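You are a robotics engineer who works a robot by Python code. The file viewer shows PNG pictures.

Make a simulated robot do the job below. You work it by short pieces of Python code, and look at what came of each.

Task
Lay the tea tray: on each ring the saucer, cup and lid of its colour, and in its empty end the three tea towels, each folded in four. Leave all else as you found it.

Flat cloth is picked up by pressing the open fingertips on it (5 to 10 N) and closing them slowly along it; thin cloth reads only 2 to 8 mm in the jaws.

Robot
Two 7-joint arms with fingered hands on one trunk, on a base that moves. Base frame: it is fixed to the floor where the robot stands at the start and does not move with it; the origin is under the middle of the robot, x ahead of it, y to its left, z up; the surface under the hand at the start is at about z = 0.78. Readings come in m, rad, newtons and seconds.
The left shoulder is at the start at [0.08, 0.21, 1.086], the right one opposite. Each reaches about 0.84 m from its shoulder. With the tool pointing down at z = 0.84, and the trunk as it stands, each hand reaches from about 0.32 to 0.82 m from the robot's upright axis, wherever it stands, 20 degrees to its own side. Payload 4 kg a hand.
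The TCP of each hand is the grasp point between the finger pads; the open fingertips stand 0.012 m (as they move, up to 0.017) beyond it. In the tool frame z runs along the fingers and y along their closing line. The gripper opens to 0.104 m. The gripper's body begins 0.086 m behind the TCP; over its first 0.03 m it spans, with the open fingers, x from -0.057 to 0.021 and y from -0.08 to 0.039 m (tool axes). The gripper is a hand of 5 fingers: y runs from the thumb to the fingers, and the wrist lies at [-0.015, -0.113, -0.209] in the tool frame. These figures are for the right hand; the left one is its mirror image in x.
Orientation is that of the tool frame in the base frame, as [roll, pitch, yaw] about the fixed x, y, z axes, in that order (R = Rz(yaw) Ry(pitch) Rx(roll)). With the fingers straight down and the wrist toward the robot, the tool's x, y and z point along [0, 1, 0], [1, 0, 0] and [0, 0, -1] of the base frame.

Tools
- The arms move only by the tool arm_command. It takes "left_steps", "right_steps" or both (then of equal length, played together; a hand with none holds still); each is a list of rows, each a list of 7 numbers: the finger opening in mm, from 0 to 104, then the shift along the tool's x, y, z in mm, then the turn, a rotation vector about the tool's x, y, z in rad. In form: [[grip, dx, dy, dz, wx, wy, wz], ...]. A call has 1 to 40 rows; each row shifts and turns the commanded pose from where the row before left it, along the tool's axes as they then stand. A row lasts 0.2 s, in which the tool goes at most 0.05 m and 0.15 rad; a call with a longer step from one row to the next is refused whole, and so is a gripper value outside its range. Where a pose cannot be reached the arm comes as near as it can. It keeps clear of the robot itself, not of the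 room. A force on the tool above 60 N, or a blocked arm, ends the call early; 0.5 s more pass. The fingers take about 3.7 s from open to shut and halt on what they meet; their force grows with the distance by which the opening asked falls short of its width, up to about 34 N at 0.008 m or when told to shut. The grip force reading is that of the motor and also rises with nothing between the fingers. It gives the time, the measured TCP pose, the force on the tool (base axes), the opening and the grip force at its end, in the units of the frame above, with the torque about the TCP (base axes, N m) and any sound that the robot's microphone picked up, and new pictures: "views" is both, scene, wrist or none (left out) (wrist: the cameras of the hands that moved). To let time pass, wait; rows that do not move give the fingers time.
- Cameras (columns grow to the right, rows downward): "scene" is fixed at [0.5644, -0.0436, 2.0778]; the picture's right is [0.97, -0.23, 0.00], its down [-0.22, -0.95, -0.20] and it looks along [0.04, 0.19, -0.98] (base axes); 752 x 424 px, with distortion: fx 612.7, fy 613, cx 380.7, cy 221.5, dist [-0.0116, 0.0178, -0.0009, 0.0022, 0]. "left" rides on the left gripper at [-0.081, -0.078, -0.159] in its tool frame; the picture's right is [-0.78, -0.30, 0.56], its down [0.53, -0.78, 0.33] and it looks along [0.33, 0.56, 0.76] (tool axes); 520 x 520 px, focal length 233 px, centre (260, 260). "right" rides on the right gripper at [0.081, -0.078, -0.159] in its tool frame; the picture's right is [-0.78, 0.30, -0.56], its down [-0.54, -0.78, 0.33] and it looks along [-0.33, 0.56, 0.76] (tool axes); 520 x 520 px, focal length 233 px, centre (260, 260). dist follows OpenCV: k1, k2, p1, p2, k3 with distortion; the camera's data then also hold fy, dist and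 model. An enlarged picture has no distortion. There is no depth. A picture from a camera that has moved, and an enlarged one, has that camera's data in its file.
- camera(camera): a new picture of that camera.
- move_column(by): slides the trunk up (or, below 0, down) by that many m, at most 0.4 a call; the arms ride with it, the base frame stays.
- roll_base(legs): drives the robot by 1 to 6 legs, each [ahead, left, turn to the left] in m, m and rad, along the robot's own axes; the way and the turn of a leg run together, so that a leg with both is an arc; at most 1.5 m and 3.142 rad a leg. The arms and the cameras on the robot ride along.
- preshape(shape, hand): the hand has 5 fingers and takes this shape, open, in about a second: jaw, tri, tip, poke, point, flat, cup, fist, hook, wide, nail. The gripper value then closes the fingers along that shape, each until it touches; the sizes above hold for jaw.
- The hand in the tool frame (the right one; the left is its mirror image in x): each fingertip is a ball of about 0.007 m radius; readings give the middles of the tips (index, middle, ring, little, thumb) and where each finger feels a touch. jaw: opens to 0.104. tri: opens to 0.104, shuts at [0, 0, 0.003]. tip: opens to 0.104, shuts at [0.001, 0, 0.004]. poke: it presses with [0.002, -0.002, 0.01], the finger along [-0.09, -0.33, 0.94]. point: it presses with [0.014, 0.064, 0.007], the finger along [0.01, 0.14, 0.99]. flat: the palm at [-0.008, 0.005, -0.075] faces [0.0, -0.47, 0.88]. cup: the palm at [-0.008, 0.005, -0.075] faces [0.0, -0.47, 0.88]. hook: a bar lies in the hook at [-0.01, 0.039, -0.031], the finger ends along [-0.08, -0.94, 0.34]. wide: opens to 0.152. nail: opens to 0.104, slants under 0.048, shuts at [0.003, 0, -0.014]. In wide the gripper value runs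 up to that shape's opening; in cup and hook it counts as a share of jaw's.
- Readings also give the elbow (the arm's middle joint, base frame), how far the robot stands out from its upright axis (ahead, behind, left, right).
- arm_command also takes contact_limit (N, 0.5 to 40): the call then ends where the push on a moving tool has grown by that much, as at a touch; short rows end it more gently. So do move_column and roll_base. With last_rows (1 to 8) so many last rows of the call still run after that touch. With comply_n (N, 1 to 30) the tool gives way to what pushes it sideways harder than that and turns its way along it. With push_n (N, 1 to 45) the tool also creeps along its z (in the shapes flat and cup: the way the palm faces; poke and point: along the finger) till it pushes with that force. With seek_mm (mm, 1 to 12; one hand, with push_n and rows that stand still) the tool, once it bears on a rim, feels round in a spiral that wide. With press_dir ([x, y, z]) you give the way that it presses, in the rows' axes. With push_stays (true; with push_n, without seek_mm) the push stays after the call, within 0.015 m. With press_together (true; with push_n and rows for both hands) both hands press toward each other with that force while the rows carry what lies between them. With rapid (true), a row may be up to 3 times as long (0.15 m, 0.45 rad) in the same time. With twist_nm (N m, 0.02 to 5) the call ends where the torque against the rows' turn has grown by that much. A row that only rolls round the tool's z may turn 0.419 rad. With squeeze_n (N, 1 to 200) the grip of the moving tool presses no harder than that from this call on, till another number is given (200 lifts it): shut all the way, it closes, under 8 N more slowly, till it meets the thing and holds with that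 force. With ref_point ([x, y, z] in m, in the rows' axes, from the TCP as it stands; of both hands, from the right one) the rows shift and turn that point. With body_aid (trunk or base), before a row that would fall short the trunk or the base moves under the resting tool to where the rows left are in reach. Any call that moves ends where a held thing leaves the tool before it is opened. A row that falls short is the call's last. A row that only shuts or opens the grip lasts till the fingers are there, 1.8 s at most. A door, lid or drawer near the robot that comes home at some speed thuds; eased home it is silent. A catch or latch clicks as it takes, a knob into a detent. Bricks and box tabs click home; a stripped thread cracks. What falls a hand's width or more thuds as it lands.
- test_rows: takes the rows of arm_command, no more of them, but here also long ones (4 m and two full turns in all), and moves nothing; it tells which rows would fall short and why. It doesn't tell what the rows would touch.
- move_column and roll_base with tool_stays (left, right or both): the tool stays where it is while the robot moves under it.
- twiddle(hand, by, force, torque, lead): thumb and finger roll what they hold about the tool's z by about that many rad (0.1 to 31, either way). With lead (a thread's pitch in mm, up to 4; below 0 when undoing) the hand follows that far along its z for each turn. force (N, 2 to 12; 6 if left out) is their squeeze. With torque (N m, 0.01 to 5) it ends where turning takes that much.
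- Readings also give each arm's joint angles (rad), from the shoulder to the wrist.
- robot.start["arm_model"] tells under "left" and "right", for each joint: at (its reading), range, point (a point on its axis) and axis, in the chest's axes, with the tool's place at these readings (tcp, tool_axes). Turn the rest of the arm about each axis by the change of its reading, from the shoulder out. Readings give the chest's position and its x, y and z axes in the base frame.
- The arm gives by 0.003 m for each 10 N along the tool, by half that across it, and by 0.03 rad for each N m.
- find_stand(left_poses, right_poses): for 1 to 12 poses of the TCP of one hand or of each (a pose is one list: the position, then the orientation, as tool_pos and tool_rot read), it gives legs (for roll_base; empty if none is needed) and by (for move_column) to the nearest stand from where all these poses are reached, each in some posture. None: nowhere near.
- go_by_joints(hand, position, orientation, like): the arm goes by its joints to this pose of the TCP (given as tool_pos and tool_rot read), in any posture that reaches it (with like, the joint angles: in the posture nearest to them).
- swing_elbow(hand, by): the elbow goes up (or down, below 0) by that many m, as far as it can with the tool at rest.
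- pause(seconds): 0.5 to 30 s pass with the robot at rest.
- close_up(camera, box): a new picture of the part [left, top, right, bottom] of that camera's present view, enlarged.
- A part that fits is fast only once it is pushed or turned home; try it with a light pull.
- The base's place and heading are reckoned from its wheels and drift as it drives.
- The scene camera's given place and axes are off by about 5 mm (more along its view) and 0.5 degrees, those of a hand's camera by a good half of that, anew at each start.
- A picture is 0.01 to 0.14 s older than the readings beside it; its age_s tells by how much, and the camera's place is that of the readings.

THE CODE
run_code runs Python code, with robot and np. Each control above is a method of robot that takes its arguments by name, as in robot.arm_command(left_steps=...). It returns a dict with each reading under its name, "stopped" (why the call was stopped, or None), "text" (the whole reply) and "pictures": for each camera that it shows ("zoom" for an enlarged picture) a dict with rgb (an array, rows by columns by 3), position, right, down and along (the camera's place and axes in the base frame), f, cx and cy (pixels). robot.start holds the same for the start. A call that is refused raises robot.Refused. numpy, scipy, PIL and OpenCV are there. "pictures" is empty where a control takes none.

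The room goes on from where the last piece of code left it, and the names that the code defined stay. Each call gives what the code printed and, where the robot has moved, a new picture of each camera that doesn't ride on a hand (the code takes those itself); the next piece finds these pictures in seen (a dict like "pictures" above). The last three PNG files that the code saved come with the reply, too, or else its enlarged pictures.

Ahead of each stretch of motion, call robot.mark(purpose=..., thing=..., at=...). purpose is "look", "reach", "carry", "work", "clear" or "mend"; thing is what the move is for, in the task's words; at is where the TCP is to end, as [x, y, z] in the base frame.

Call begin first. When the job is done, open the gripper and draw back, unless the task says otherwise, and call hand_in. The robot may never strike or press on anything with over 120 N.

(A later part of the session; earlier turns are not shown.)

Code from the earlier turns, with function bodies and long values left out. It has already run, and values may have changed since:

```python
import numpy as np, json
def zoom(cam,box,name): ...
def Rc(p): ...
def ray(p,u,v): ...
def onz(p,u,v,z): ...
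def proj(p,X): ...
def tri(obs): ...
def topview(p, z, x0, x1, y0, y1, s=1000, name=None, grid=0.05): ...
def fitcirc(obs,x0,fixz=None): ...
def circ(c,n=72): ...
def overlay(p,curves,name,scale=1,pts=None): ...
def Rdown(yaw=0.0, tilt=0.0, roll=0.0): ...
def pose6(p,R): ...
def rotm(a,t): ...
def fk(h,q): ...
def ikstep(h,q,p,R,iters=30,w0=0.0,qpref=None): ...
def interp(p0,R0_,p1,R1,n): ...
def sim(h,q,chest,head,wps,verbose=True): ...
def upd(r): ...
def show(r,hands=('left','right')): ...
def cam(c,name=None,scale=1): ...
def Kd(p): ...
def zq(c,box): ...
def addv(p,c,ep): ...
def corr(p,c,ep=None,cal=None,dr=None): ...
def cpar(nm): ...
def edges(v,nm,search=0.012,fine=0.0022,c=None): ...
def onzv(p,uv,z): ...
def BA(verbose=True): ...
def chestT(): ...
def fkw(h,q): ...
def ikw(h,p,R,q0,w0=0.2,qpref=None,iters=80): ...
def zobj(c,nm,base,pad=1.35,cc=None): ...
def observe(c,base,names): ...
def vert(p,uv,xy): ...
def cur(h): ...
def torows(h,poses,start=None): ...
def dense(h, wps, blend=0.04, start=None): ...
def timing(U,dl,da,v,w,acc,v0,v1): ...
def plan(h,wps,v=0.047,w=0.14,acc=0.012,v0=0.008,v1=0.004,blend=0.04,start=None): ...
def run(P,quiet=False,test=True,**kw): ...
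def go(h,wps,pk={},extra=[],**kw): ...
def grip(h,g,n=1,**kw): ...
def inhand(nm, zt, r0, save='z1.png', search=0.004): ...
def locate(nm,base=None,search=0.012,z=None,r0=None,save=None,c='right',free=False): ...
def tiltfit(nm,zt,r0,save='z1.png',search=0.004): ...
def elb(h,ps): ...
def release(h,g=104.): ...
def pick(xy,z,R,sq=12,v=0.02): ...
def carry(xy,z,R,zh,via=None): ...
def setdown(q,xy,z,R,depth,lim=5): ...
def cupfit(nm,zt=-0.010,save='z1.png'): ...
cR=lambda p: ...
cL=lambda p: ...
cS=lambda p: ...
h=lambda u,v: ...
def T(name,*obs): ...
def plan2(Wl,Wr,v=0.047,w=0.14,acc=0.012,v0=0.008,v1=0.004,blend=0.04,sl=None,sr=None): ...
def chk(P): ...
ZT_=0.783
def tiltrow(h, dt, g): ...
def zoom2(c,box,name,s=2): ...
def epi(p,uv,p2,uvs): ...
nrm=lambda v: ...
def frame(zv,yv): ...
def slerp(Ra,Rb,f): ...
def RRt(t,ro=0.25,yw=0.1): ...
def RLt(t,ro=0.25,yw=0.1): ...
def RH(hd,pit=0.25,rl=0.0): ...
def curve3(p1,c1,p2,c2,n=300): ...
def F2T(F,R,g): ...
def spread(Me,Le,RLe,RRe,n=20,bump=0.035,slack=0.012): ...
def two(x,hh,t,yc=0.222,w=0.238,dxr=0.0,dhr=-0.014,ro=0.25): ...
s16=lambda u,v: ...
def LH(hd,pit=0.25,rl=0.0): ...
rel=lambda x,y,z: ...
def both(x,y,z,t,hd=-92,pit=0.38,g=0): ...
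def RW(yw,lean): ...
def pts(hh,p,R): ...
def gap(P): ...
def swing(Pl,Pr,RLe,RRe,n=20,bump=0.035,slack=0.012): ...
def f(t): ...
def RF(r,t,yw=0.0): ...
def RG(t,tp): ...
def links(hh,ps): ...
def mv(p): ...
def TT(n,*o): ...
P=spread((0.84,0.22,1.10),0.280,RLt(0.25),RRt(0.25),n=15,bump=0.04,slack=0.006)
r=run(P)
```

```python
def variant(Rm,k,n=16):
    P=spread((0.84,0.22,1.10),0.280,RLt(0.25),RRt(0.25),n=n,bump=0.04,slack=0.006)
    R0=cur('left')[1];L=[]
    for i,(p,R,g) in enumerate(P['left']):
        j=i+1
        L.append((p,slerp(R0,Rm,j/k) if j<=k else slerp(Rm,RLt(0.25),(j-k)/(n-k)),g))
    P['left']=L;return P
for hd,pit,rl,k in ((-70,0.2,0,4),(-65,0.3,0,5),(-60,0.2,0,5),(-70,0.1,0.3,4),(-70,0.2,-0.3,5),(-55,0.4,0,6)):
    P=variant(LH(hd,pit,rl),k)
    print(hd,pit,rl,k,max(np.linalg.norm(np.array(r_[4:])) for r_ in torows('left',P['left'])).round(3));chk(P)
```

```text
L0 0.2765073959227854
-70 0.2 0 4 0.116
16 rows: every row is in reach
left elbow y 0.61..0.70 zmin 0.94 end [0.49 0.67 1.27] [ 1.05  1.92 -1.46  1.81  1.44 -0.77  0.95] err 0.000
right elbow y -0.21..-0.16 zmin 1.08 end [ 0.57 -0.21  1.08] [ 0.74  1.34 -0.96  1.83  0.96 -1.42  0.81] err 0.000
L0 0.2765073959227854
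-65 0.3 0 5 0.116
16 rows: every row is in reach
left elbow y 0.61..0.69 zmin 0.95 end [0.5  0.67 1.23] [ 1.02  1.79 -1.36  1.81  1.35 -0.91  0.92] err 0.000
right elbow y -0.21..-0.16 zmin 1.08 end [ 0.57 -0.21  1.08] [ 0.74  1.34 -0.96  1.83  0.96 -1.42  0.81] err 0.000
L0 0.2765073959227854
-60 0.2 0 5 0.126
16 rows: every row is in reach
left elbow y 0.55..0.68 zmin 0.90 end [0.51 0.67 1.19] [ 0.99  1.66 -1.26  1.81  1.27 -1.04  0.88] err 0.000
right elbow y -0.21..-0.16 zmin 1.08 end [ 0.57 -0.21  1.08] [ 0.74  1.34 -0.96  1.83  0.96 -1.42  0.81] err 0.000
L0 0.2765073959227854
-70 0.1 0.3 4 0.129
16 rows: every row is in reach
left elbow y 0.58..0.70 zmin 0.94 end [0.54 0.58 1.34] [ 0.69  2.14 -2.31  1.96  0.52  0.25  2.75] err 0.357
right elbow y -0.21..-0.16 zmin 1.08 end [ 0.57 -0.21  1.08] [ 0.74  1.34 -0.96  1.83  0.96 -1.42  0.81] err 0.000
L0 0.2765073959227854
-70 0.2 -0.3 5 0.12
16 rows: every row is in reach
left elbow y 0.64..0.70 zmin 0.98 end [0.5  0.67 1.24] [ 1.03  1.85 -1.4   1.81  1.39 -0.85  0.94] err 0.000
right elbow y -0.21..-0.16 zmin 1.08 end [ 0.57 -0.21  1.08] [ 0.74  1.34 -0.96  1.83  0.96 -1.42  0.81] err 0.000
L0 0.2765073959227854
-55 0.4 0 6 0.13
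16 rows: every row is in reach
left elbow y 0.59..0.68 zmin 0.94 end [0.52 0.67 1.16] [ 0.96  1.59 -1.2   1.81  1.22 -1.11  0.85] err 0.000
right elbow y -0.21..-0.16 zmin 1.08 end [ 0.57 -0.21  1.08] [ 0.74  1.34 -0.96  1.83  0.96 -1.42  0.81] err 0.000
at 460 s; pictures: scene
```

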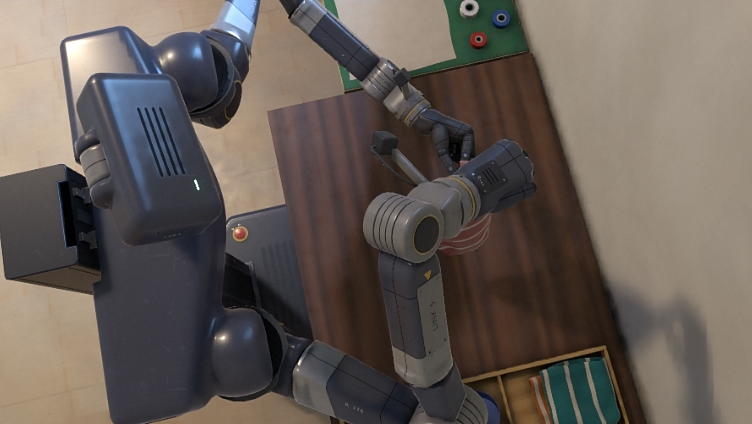

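```python
P=variant(LH(-67,0.3,-0.2),5);chk(P);print(gap(P))
robot.mark(purpose='work',thing='red tea towel',at=[0.84,0.36,1.10])
r=run(P)
robot.pause(seconds=0.6)
ps=cS(cam('scene','s.png',2));pl=cL(cam('left','l.png',2));pr=cR(cam('right','r.png',2))
```

```text
L0 0.2765073959227854
16 rows: every row is in reach
left elbow y 0.63..0.69 zmin 0.97 end [0.5  0.67 1.22] [ 1.02  1.76 -1.34  1.81  1.33 -0.93  0.91] err 0.000
right elbow y -0.21..-0.16 zmin 1.08 end [ 0.57 -0.21  1.08] [ 0.74  1.34 -0.96  1.83  0.96 -1.42  0.81] err 0.000
0.2257917191211073
t 463.7 stopped None
 left pos [0.8398, 0.3603, 1.1015] rot [2.881, 0.236, 1.414] F [0.0, 0.8, 0.0] gap 0.0000 gf 18.9 elb [0.506, 0.676, 1.21] q [1.007, 1.735, -1.307, 1.827, 1.299, -0.983, 0.923]
 right pos [0.8404, 0.0813, 1.0992] rot [2.886, -0.243, 1.735] F [1.0, 0.9, 0.7] gap 0.0000 gf 19.8 elb [0.572, -0.211, 1.083] q [0.738, 1.33, -0.956, 1.834, 0.962, -1.419, 0.806]
 left joints allow a turn about the tool's z of: [2.618, 0.0]
 right joints allow a turn about the tool's z of: [1.92, -2.793]
at 465 s; pictures: scene, s.png, l.png, r.png
```

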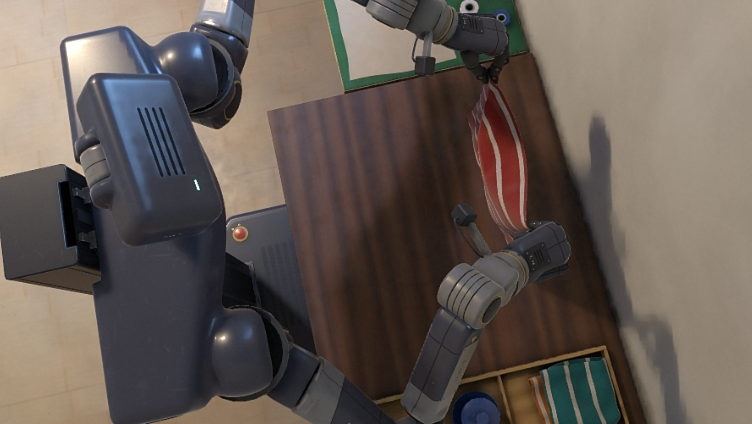

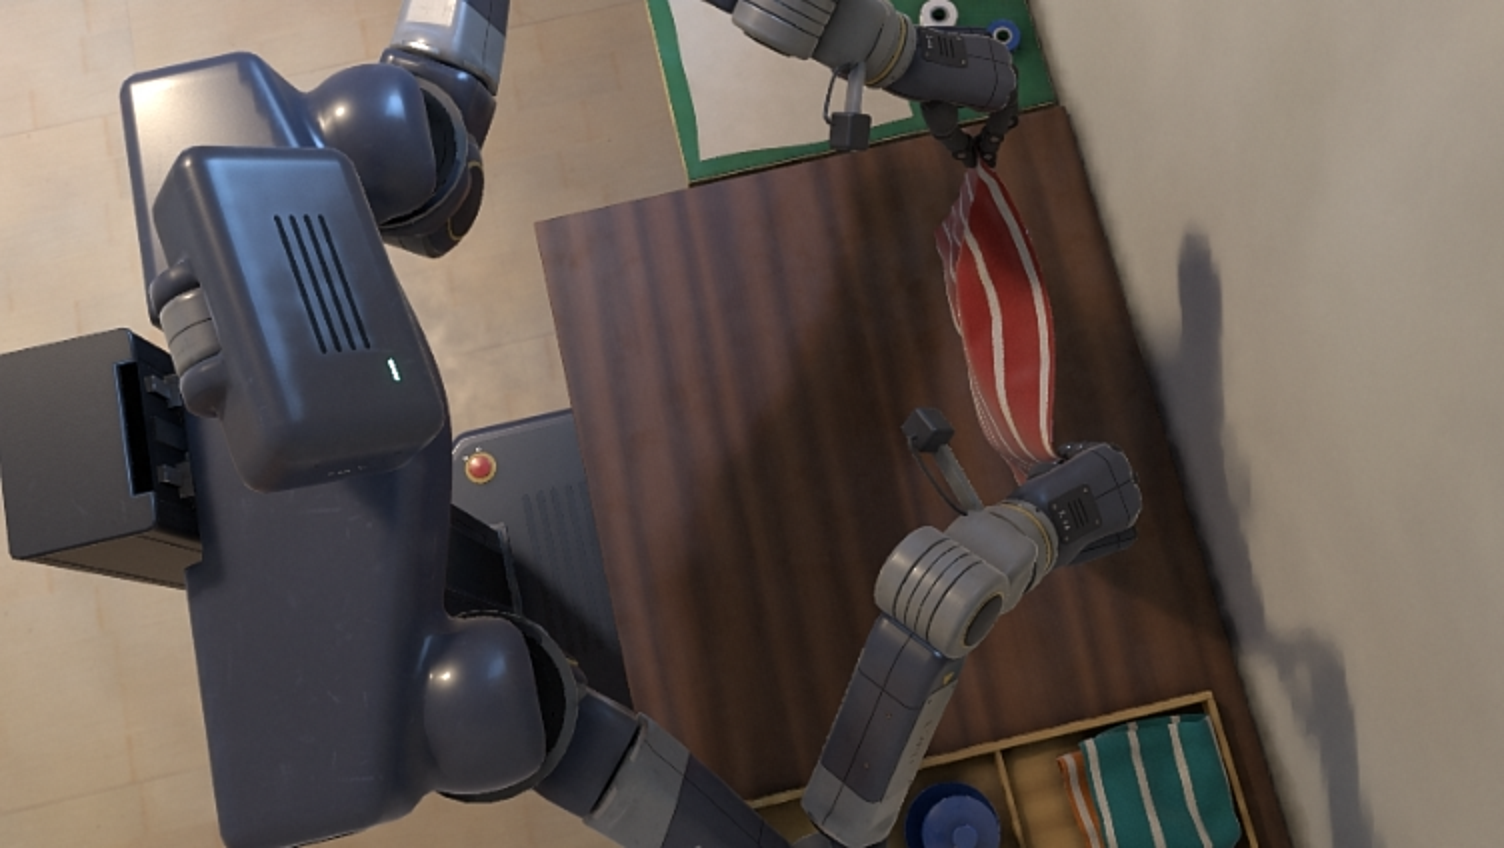

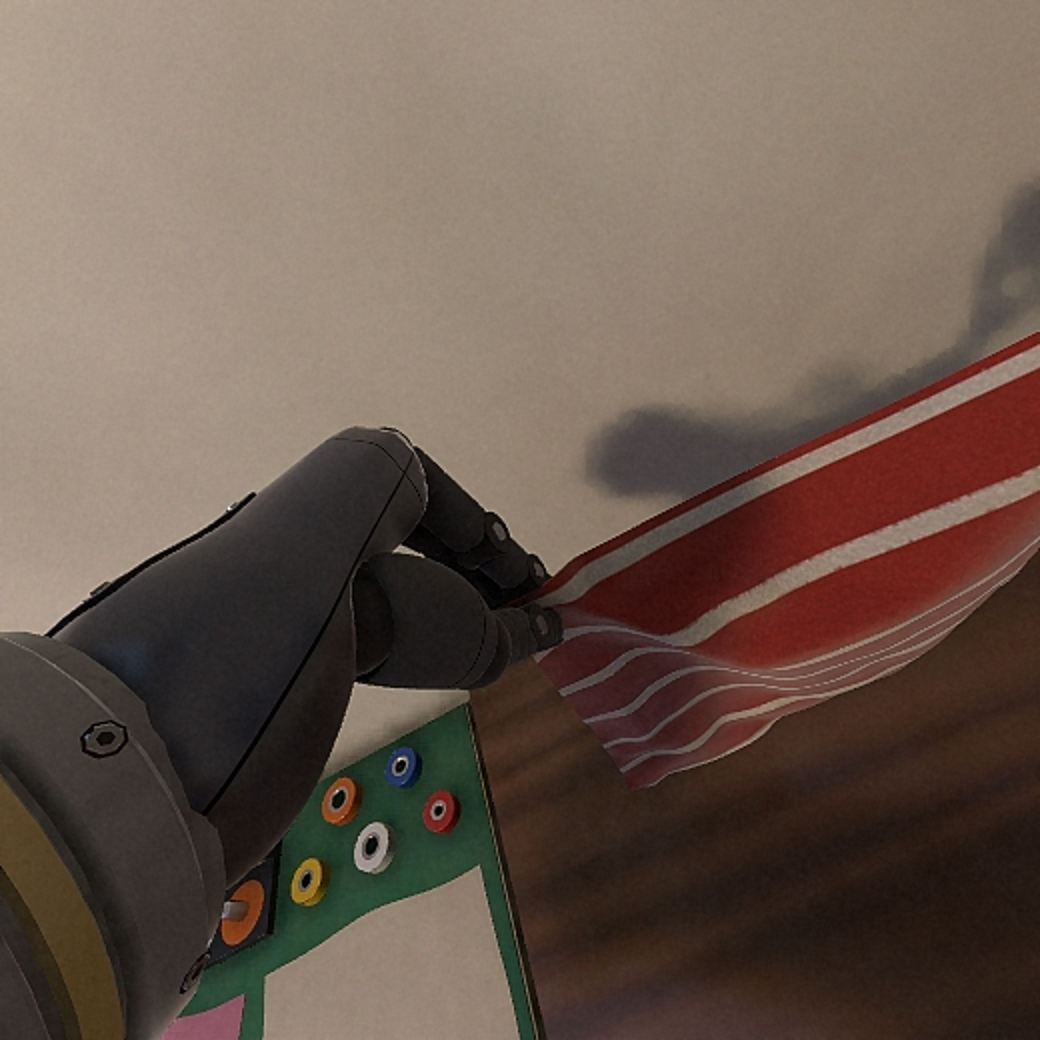

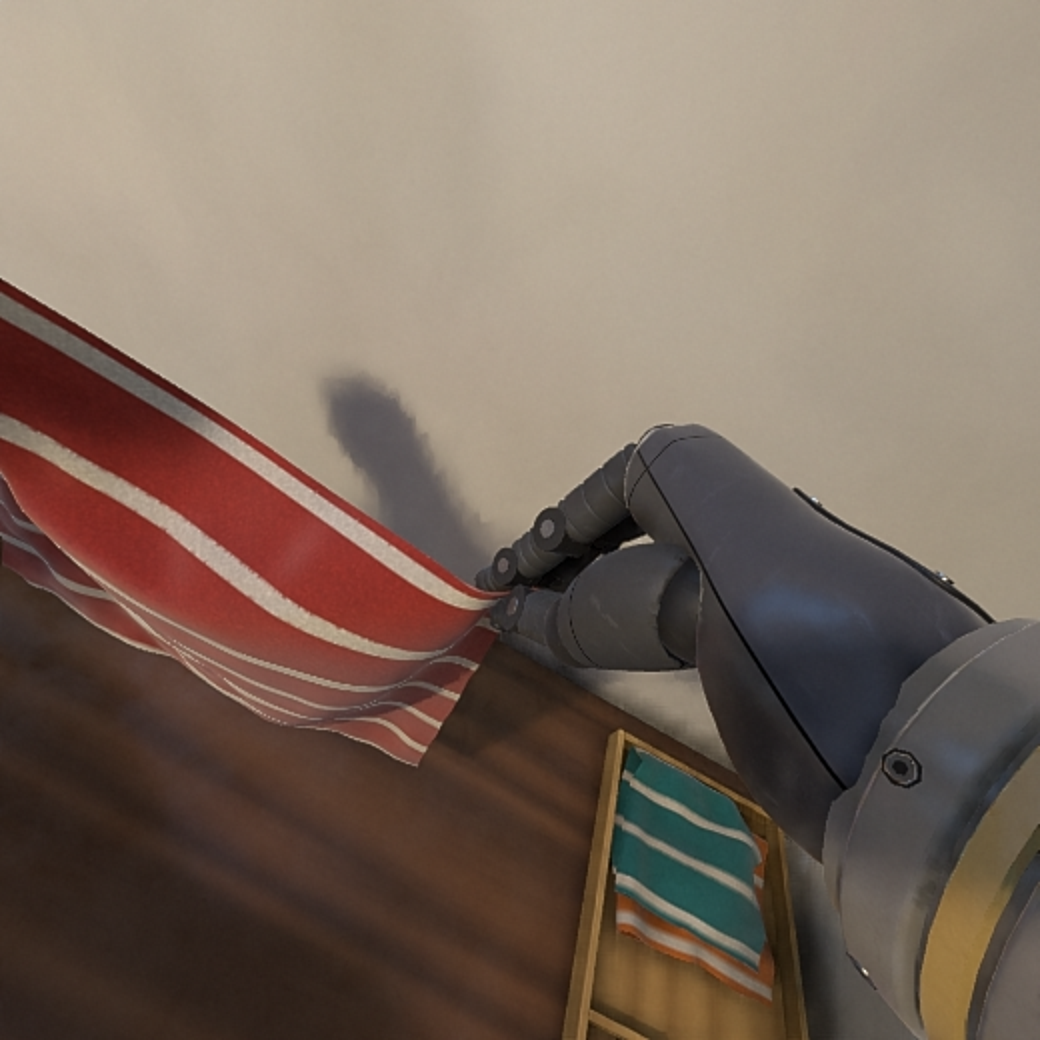

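```python
zl=zoom2('left',[260,150,520,410],'zl.png');zr=zoom2('right',[0,130,260,390],'zr.png');zs=zoom2('scene',[340,70,660,250],'zs.png')
```

```text
at 465 s; pictures: zl.png, zr.png, zs.png
```

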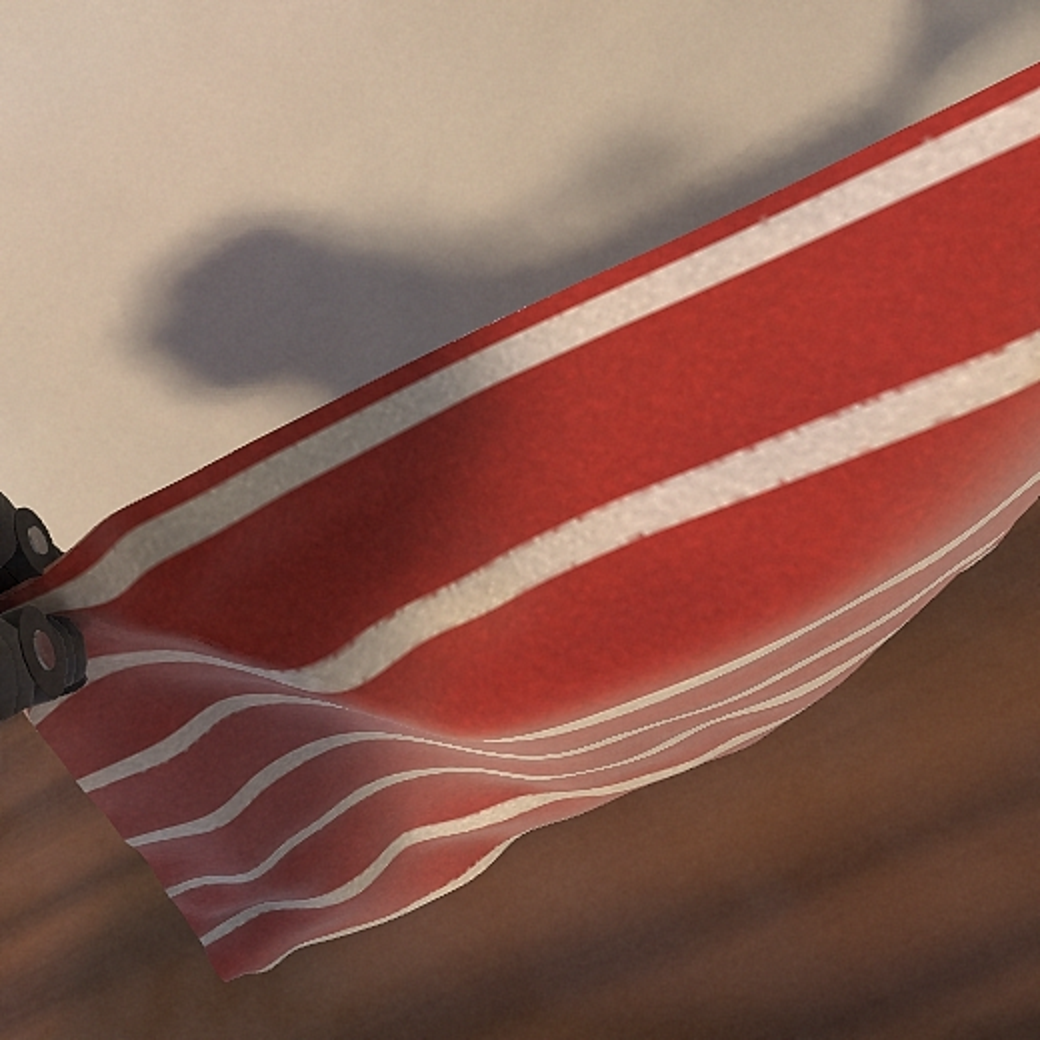

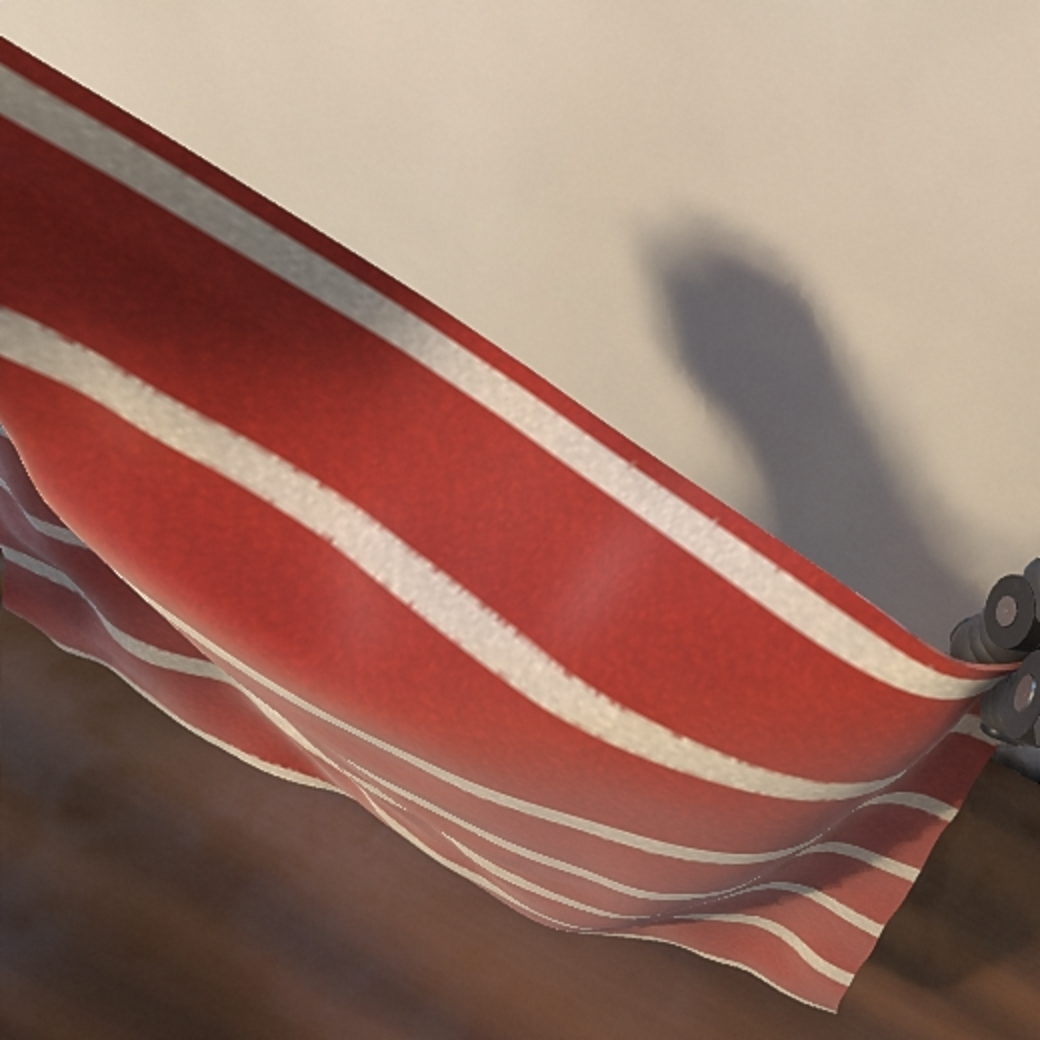

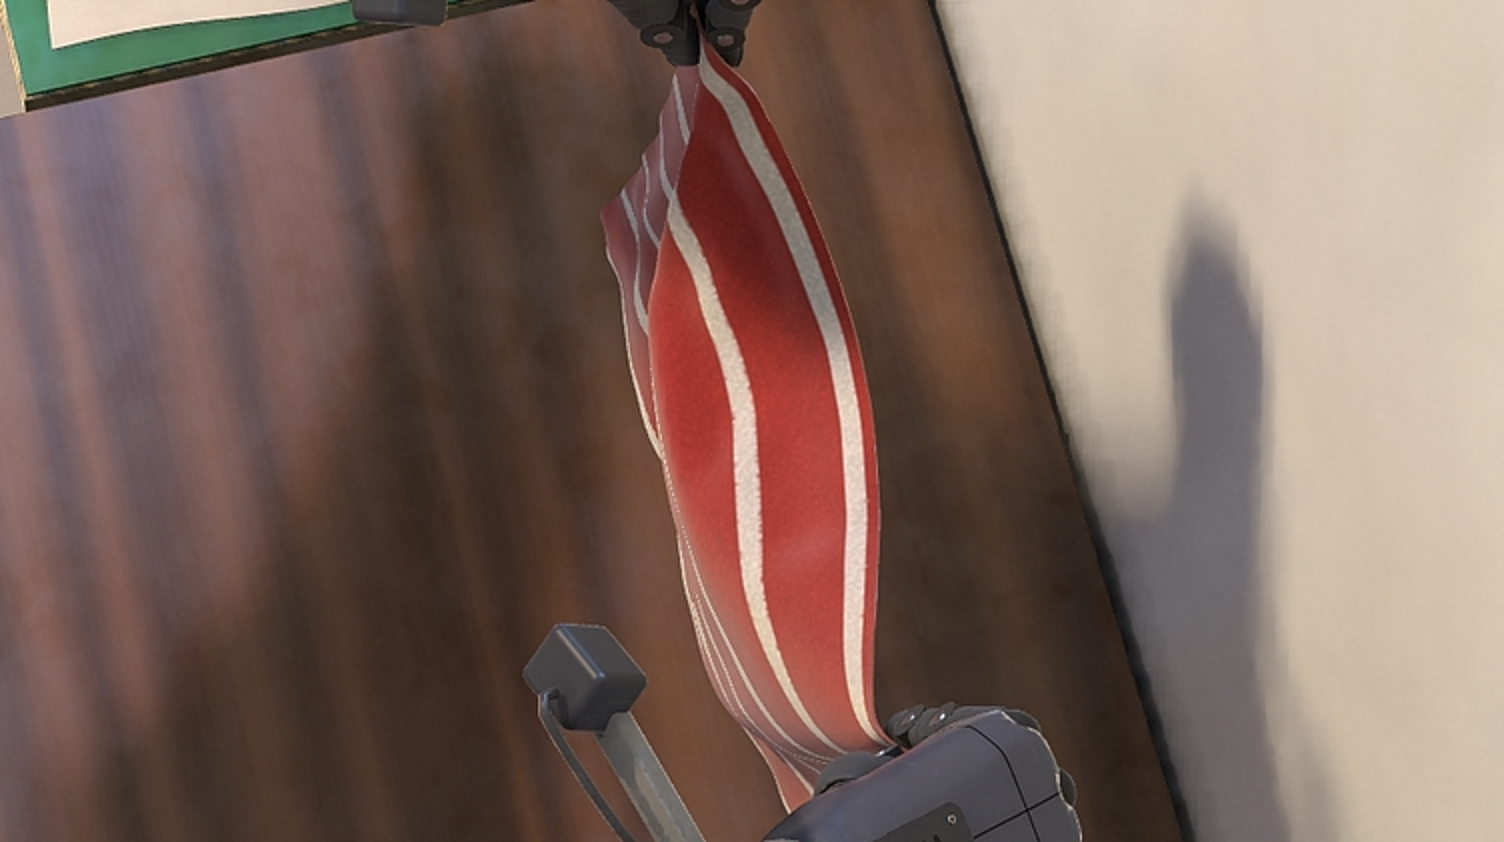

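```python
s6s=[(702,45),(706,72),(740,115),(780,195),(820,300),(845,390),(855,480),(856,570),(853,660),(860,710),(880,742)]
E1=curve3(zl,[(40,603),(100,583),(150,542),(250,492),(400,412),(550,338),(700,267),(850,195),(1000,130)],zs,s6s)
E2=curve3(zr,[(500,392),(600,462),(700,532),(800,607),(870,657),(930,685),(975,687)],zs,s6s)
E=np.r_[E1,E2[E2[:,1]<E1[-1,1]-0.005]]
print('len',np.linalg.norm(np.diff(E,axis=0),axis=1).sum(),'chord',np.linalg.norm(E[0]-E[-1]))
T('A1',(zl,h(225,980)),(zs,h(601,213)));T('s1',(zl,h(203,942)),(zs,h(622,191)))
p,R=cur('right');prev=p+R[:,2]*0.004
for uv,d in (((992,738),0.037),((955,812),0.045),((915,878),0.045),((880,932),0.045),((852,981),0.045),((838,1013),0.04)):
    o,r_=ray(zr,*h(*uv));b=(prev-o)@r_;c=np.linalg.norm(prev-o)**2-b*b;t=b+np.sqrt(max(d*d-c,0));prev=o+t*r_;print(prev.round(4))
p,R=cur('left');prev=p+R[:,2]*0.004
for uv,d in (((32,717),0.03),((80,786),0.045),((127,842),0.045),((170,892),0.045),((203,942),0.045),((225,980),0.04)):
    o,r_=ray(zl,*h(*uv));b=(prev-o)@r_;c=np.linalg.norm(prev-o)**2-b*b;t=b+np.sqrt(max(d*d-c,0));prev=o+t*r_;print(prev.round(4))
```

```text
(40, 603) [702.  45.] [0.8355 0.3509 1.1093] 0.0040
(100, 583) [705.  67.] [0.8332 0.3403 1.1102] 0.0004
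(150, 542) [726.  97.] [0.838  0.3282 1.1078] 0.0001
(250, 492) [766. 167.] [0.8495 0.3043 1.0921] 0.0002
(400, 412) [810. 274.] [0.8577 0.2646 1.0806] 0.0001
(550, 338) [841. 375.] [0.8597 0.226  1.0752] 0.0002
(700, 267) [853. 458.] [0.8544 0.1939 1.0782] 0.0002
(850, 195) [856. 527.] [0.8468 0.1676 1.0846] 0.0001
(1000, 130) [855. 586.] [0.8391 0.1454 1.09  ] 0.0002
(500, 392) [847. 411.] [0.8581 0.2118 1.0761] 0.0003
(600, 462) [855. 490.] [0.8515 0.1818 1.0803] 0.0001
(700, 532) [856. 566.] [0.8418 0.1526 1.0884] 0.0002
(800, 607) [854. 640.] [0.8314 0.1254 1.0968] 0.0002
(870, 657) [857. 686.] [0.8271 0.1085 1.0997] 0.0004
(930, 685) [867. 721.] [0.8267 0.0957 1.1016] 0.0000
(975, 687) [877. 738.] [0.827  0.0884 1.1075] 0.0001
len 0.2835112624300744 chord 0.26269194789869027
A1 [0.8407 0.3836 0.8551] [0.0002, 0.0002]
s1 [0.8457 0.3812 0.8848] [0.0004, 0.0004]
[0.852  0.0739 1.0611]
[0.8562 0.0681 1.0167]
[0.8565 0.0643 0.9718]
[0.8562 0.0613 0.9269]
[0.8547 0.0573 0.8821]
[0.8563 0.0519 0.8425]
[0.8412 0.3708 1.07  ]
[0.8452 0.375  1.0254]
[0.8471 0.3768 0.9805]
[0.8467 0.3776 0.9355]
[0.8441 0.3806 0.8907]
[0.8422 0.3842 0.8509]
at 465 s; pictures: none, as the robot has not moved
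```

```python
kw=dict(yc=0.220,w=0.296,dhr=0.007)
W=[two(0.835,0.262,0.25,**kw),two(0.78,0.240,0.18,**kw),two(0.665,0.123,-0.2,**kw)]
P=plan2([w[0] for w in W],[w[1] for w in W],v=0.022,blend=0.02)
chk(P)
robot.mark(purpose='work',thing='red tea towel',at=[0.665,0.072,ZT_+0.13])
r=run(P)
ps=cS(cam('scene','s.png',2));pl=cL(cam('left','l.png',2));pr=cR(cam('right','r.png',2))
```

```text
14 rows: every row is in reach
left elbow y 0.68..0.70 zmin 1.15 end [0.45 0.7  1.15] [ 1.22  1.5  -1.73  2.19  1.17 -1.04  1.06] err 0.000
right elbow y -0.23..-0.21 zmin 0.98 end [ 0.47 -0.22  0.98] [ 1.07  0.92 -1.39  2.21  0.89 -1.61  0.91] err 0.000
t 468.3 stopped None
 left pos [0.6645, 0.3677, 0.9057] rot [-2.936, 0.244, 1.52] F [1.7, 1.4, -0.6] gap 0.0000 gf 18.8 elb [0.45, 0.702, 1.143] q [1.215, 1.487, -1.724, 2.197, 1.162, -1.054, 1.07]
 right pos [0.6655, 0.0719, 0.9131] rot [-2.937, -0.241, 1.622] F [0.6, 2.2, 0.4] gap 0.0000 gf 19.6 elb [0.4629, -0.221, 0.978] q [1.075, 0.911, -1.384, 2.213, 0.89, -1.614, 0.897]
 left joints allow a turn about the tool's z of: [3.665, -2.094]
 right joints allow a turn about the tool's z of: [2.269, -3.84]
at 469 s; pictures: scene, s.png, l.png, r.png
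```

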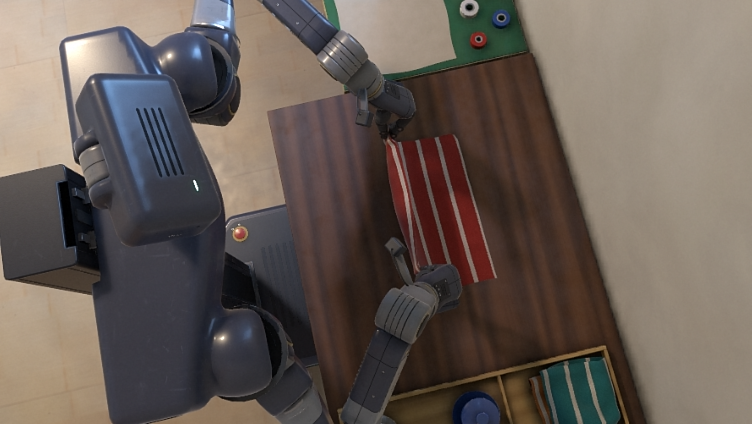

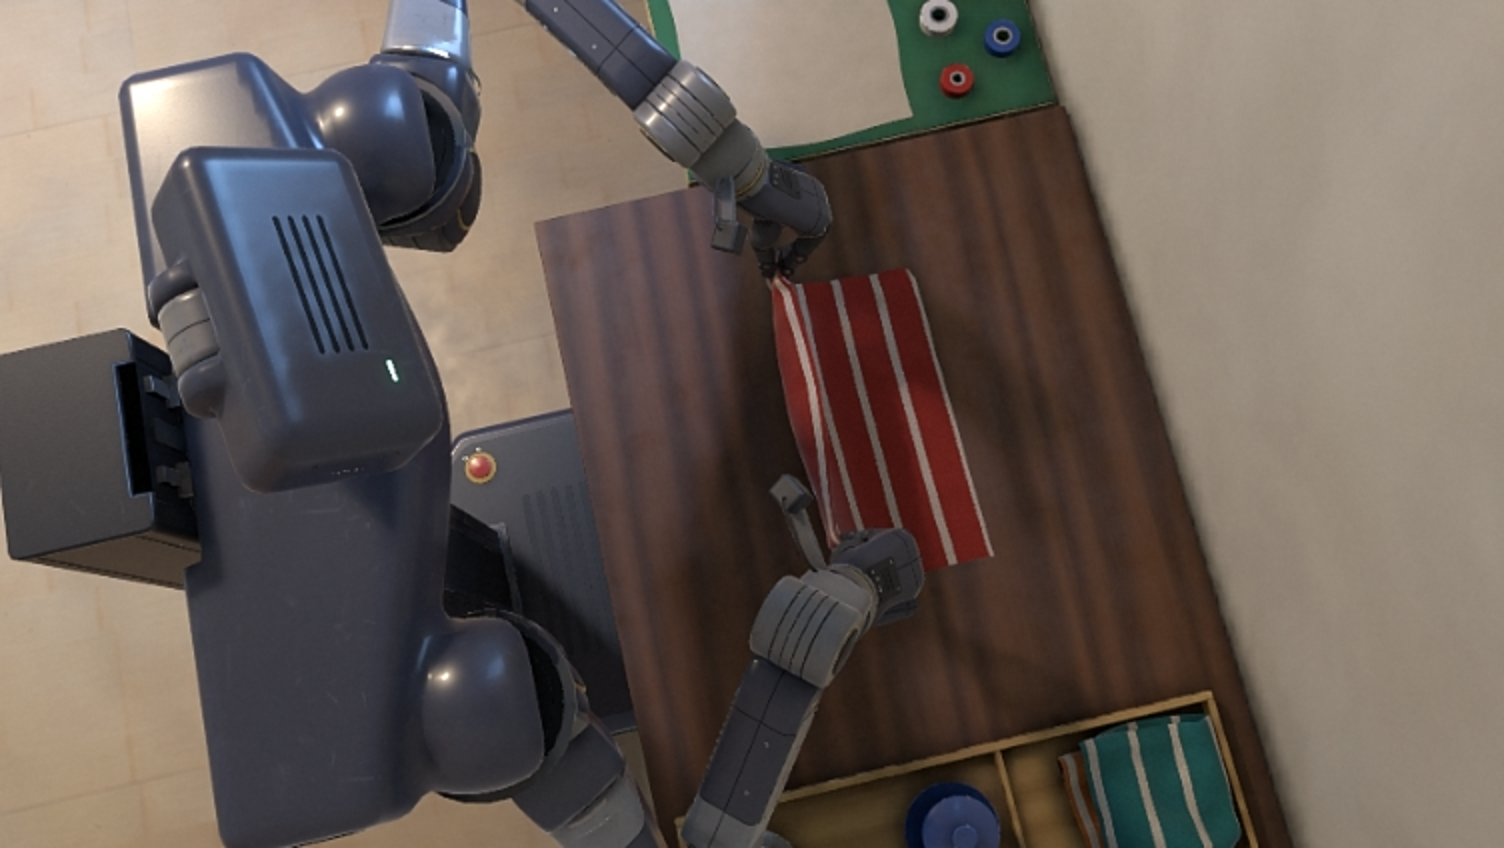

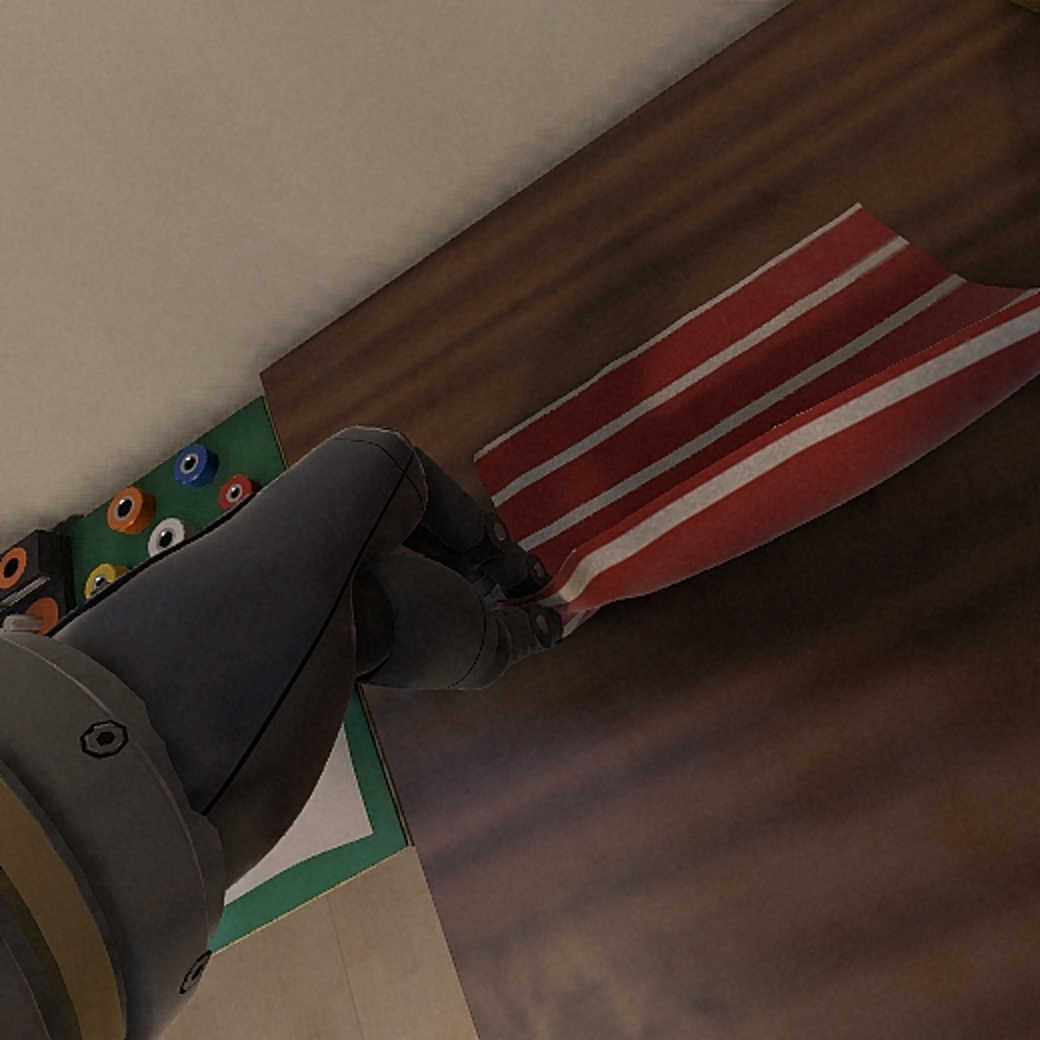

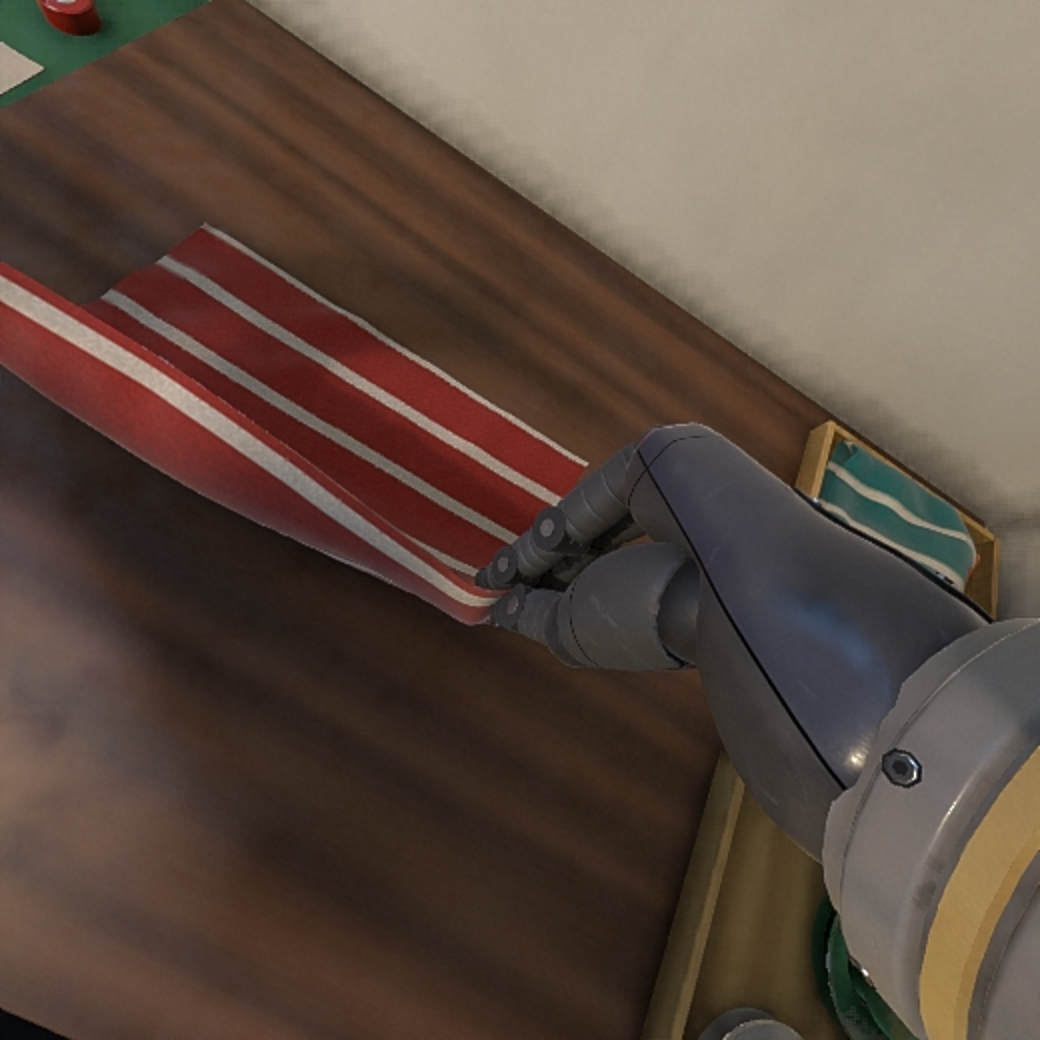

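```python
zs=zoom2('scene',[280,110,600,290],'zs.png')
_=topview(zs,ZT_+0.002,0.62,0.88,0.02,0.44,s=2400,name='top.png',grid=0.02)
A1=T('A1',(pl,h(473,457)),(pr,h(206,223)),(ps,h(910,268)))
A2=T('A2',(pl,h(859,203)),(pr,h(588,464)),(ps,h(993,555)))
print(np.linalg.norm(A1-A2))
```

```text
A1 [0.8186 0.3718 0.7886] [0.0011, 0.0012, 0.0011]
A2 [0.8249 0.0435 0.7858] [0.0007, 0.0005, 0.0007]
0.3283980724368687
at 469 s; pictures: zs.png, top.png
```

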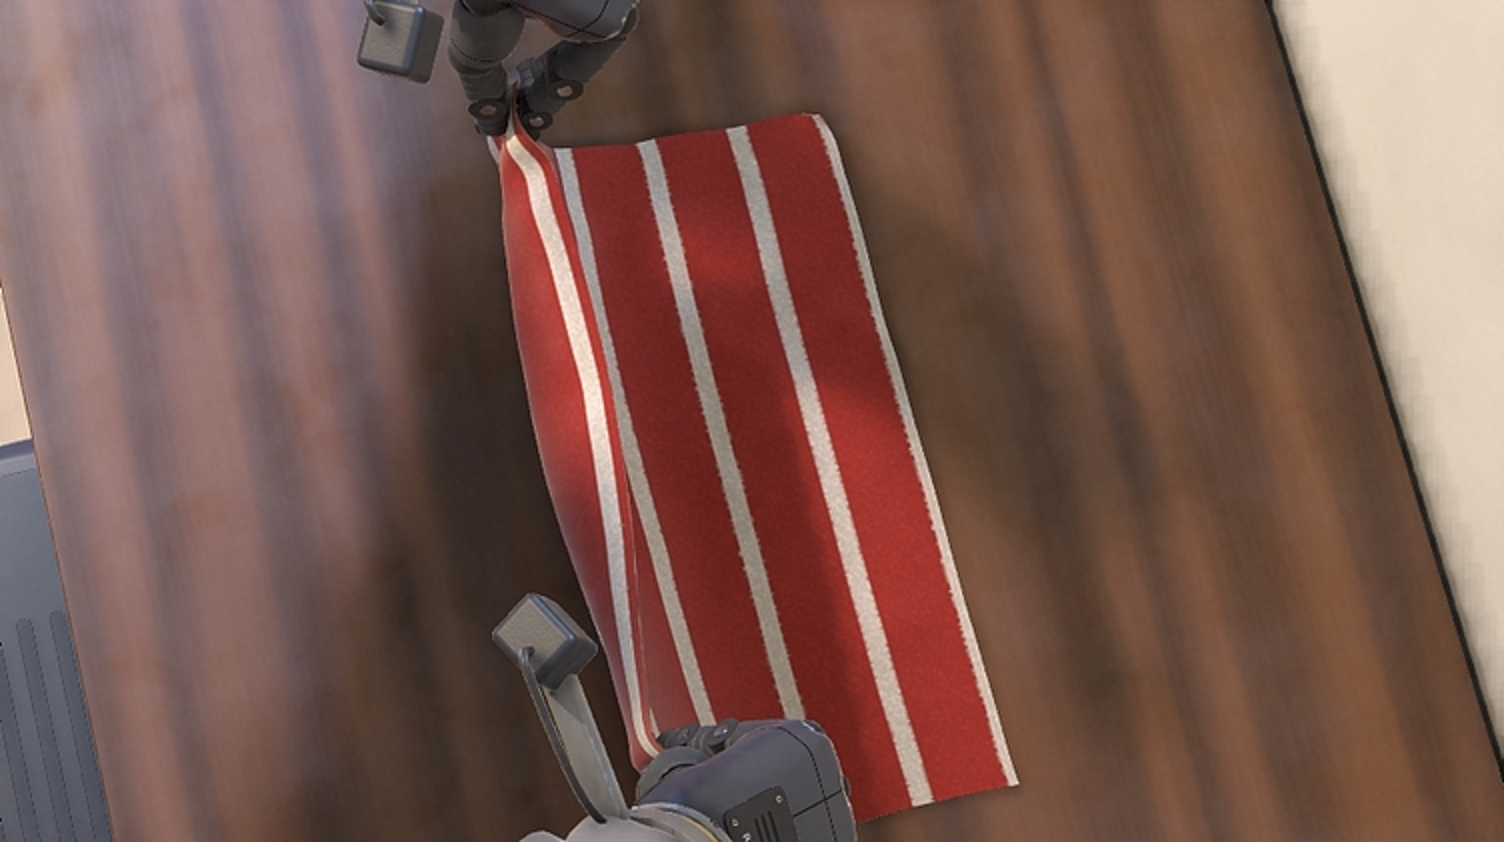

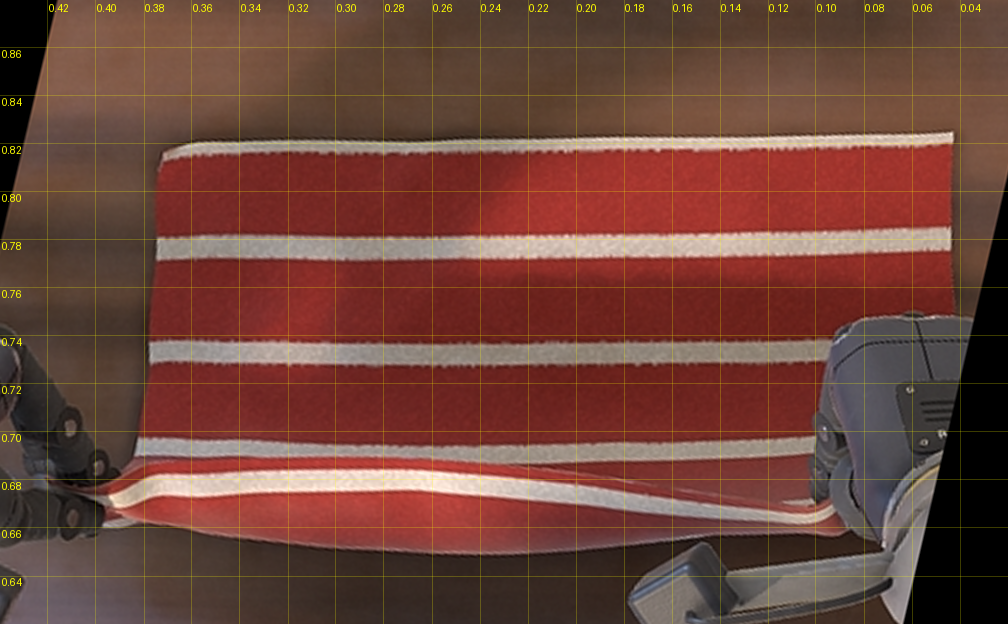

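```python
W=[two(0.712,0.095,-0.35,yc=0.215,w=0.298,dxr=0.005,dhr=0.005),two(0.768,0.055,-0.52,yc=0.212,w=0.300,dxr=0.009,dhr=0.002),two(0.790,0.025,-0.6,yc=0.211,w=0.300,dxr=0.010,dhr=0.0)]
P=plan2([w[0] for w in W],[w[1] for w in W],v=0.022,blend=0.025)
chk(P);print(elb('right',P['right']).round(3))
robot.mark(purpose='work',thing='red tea towel',at=[0.80,0.061,ZT_+0.025])
r=run(P,contact_limit=25) if False else run(P)
ps=cS(cam('scene','s.png',2));pl=cL(cam('left','l.png',2));pr=cR(cam('right','r.png',2))
```

```text
9 rows: every row is in reach
left elbow y 0.61..0.70 zmin 1.10 end [0.59 0.61 1.1 ] [ 0.65  1.35 -1.74  1.23  1.57 -1.19  0.6 ] err 0.000
right elbow y -0.22..-0.16 zmin 0.98 end [ 0.57 -0.16  1.01] [ 0.58  1.05 -1.27  1.19  1.13 -1.49  0.56] err 0.000
right elbow y -0.22..-0.16 zmin 0.98 end [ 0.57 -0.16  1.01] [ 0.58  1.05 -1.27  1.19  1.13 -1.49  0.56] err 0.000
[[ 0.474 -0.22   0.98 ]
 [ 0.487 -0.217  0.984]
 [ 0.501 -0.212  0.989]
 [ 0.515 -0.206  0.993]
 [ 0.529 -0.199  0.998]
 [ 0.543 -0.19   1.002]
 [ 0.557 -0.18   1.006]
 [ 0.567 -0.17   1.008]
 [ 0.573 -0.164  1.009]]
t 471.4 stopped None
 left pos [0.7902, 0.3613, 0.8082] rot [-2.531, 0.212, 1.609] F [2.3, 1.8, -0.7] gap 0.0000 gf 18.6 elb [0.583, 0.611, 1.101] q [0.665, 1.34, -1.731, 1.244, 1.557, -1.192, 0.607]
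 right pos [0.8008, 0.0618, 0.8076] rot [-2.529, -0.211, 1.529] F [-0.7, 1.2, -1.1] gap 0.0000 gf 19.8 elb [0.57, -0.164, 1.009] q [0.597, 1.04, -1.269, 1.203, 1.131, -1.485, 0.553]
 left joints allow a turn about the tool's z of: [1.396, -1.745]
 right joints allow a turn about the tool's z of: [1.571, -1.396]
at 471 s; pictures: scene, s.png, l.png, r.png
```

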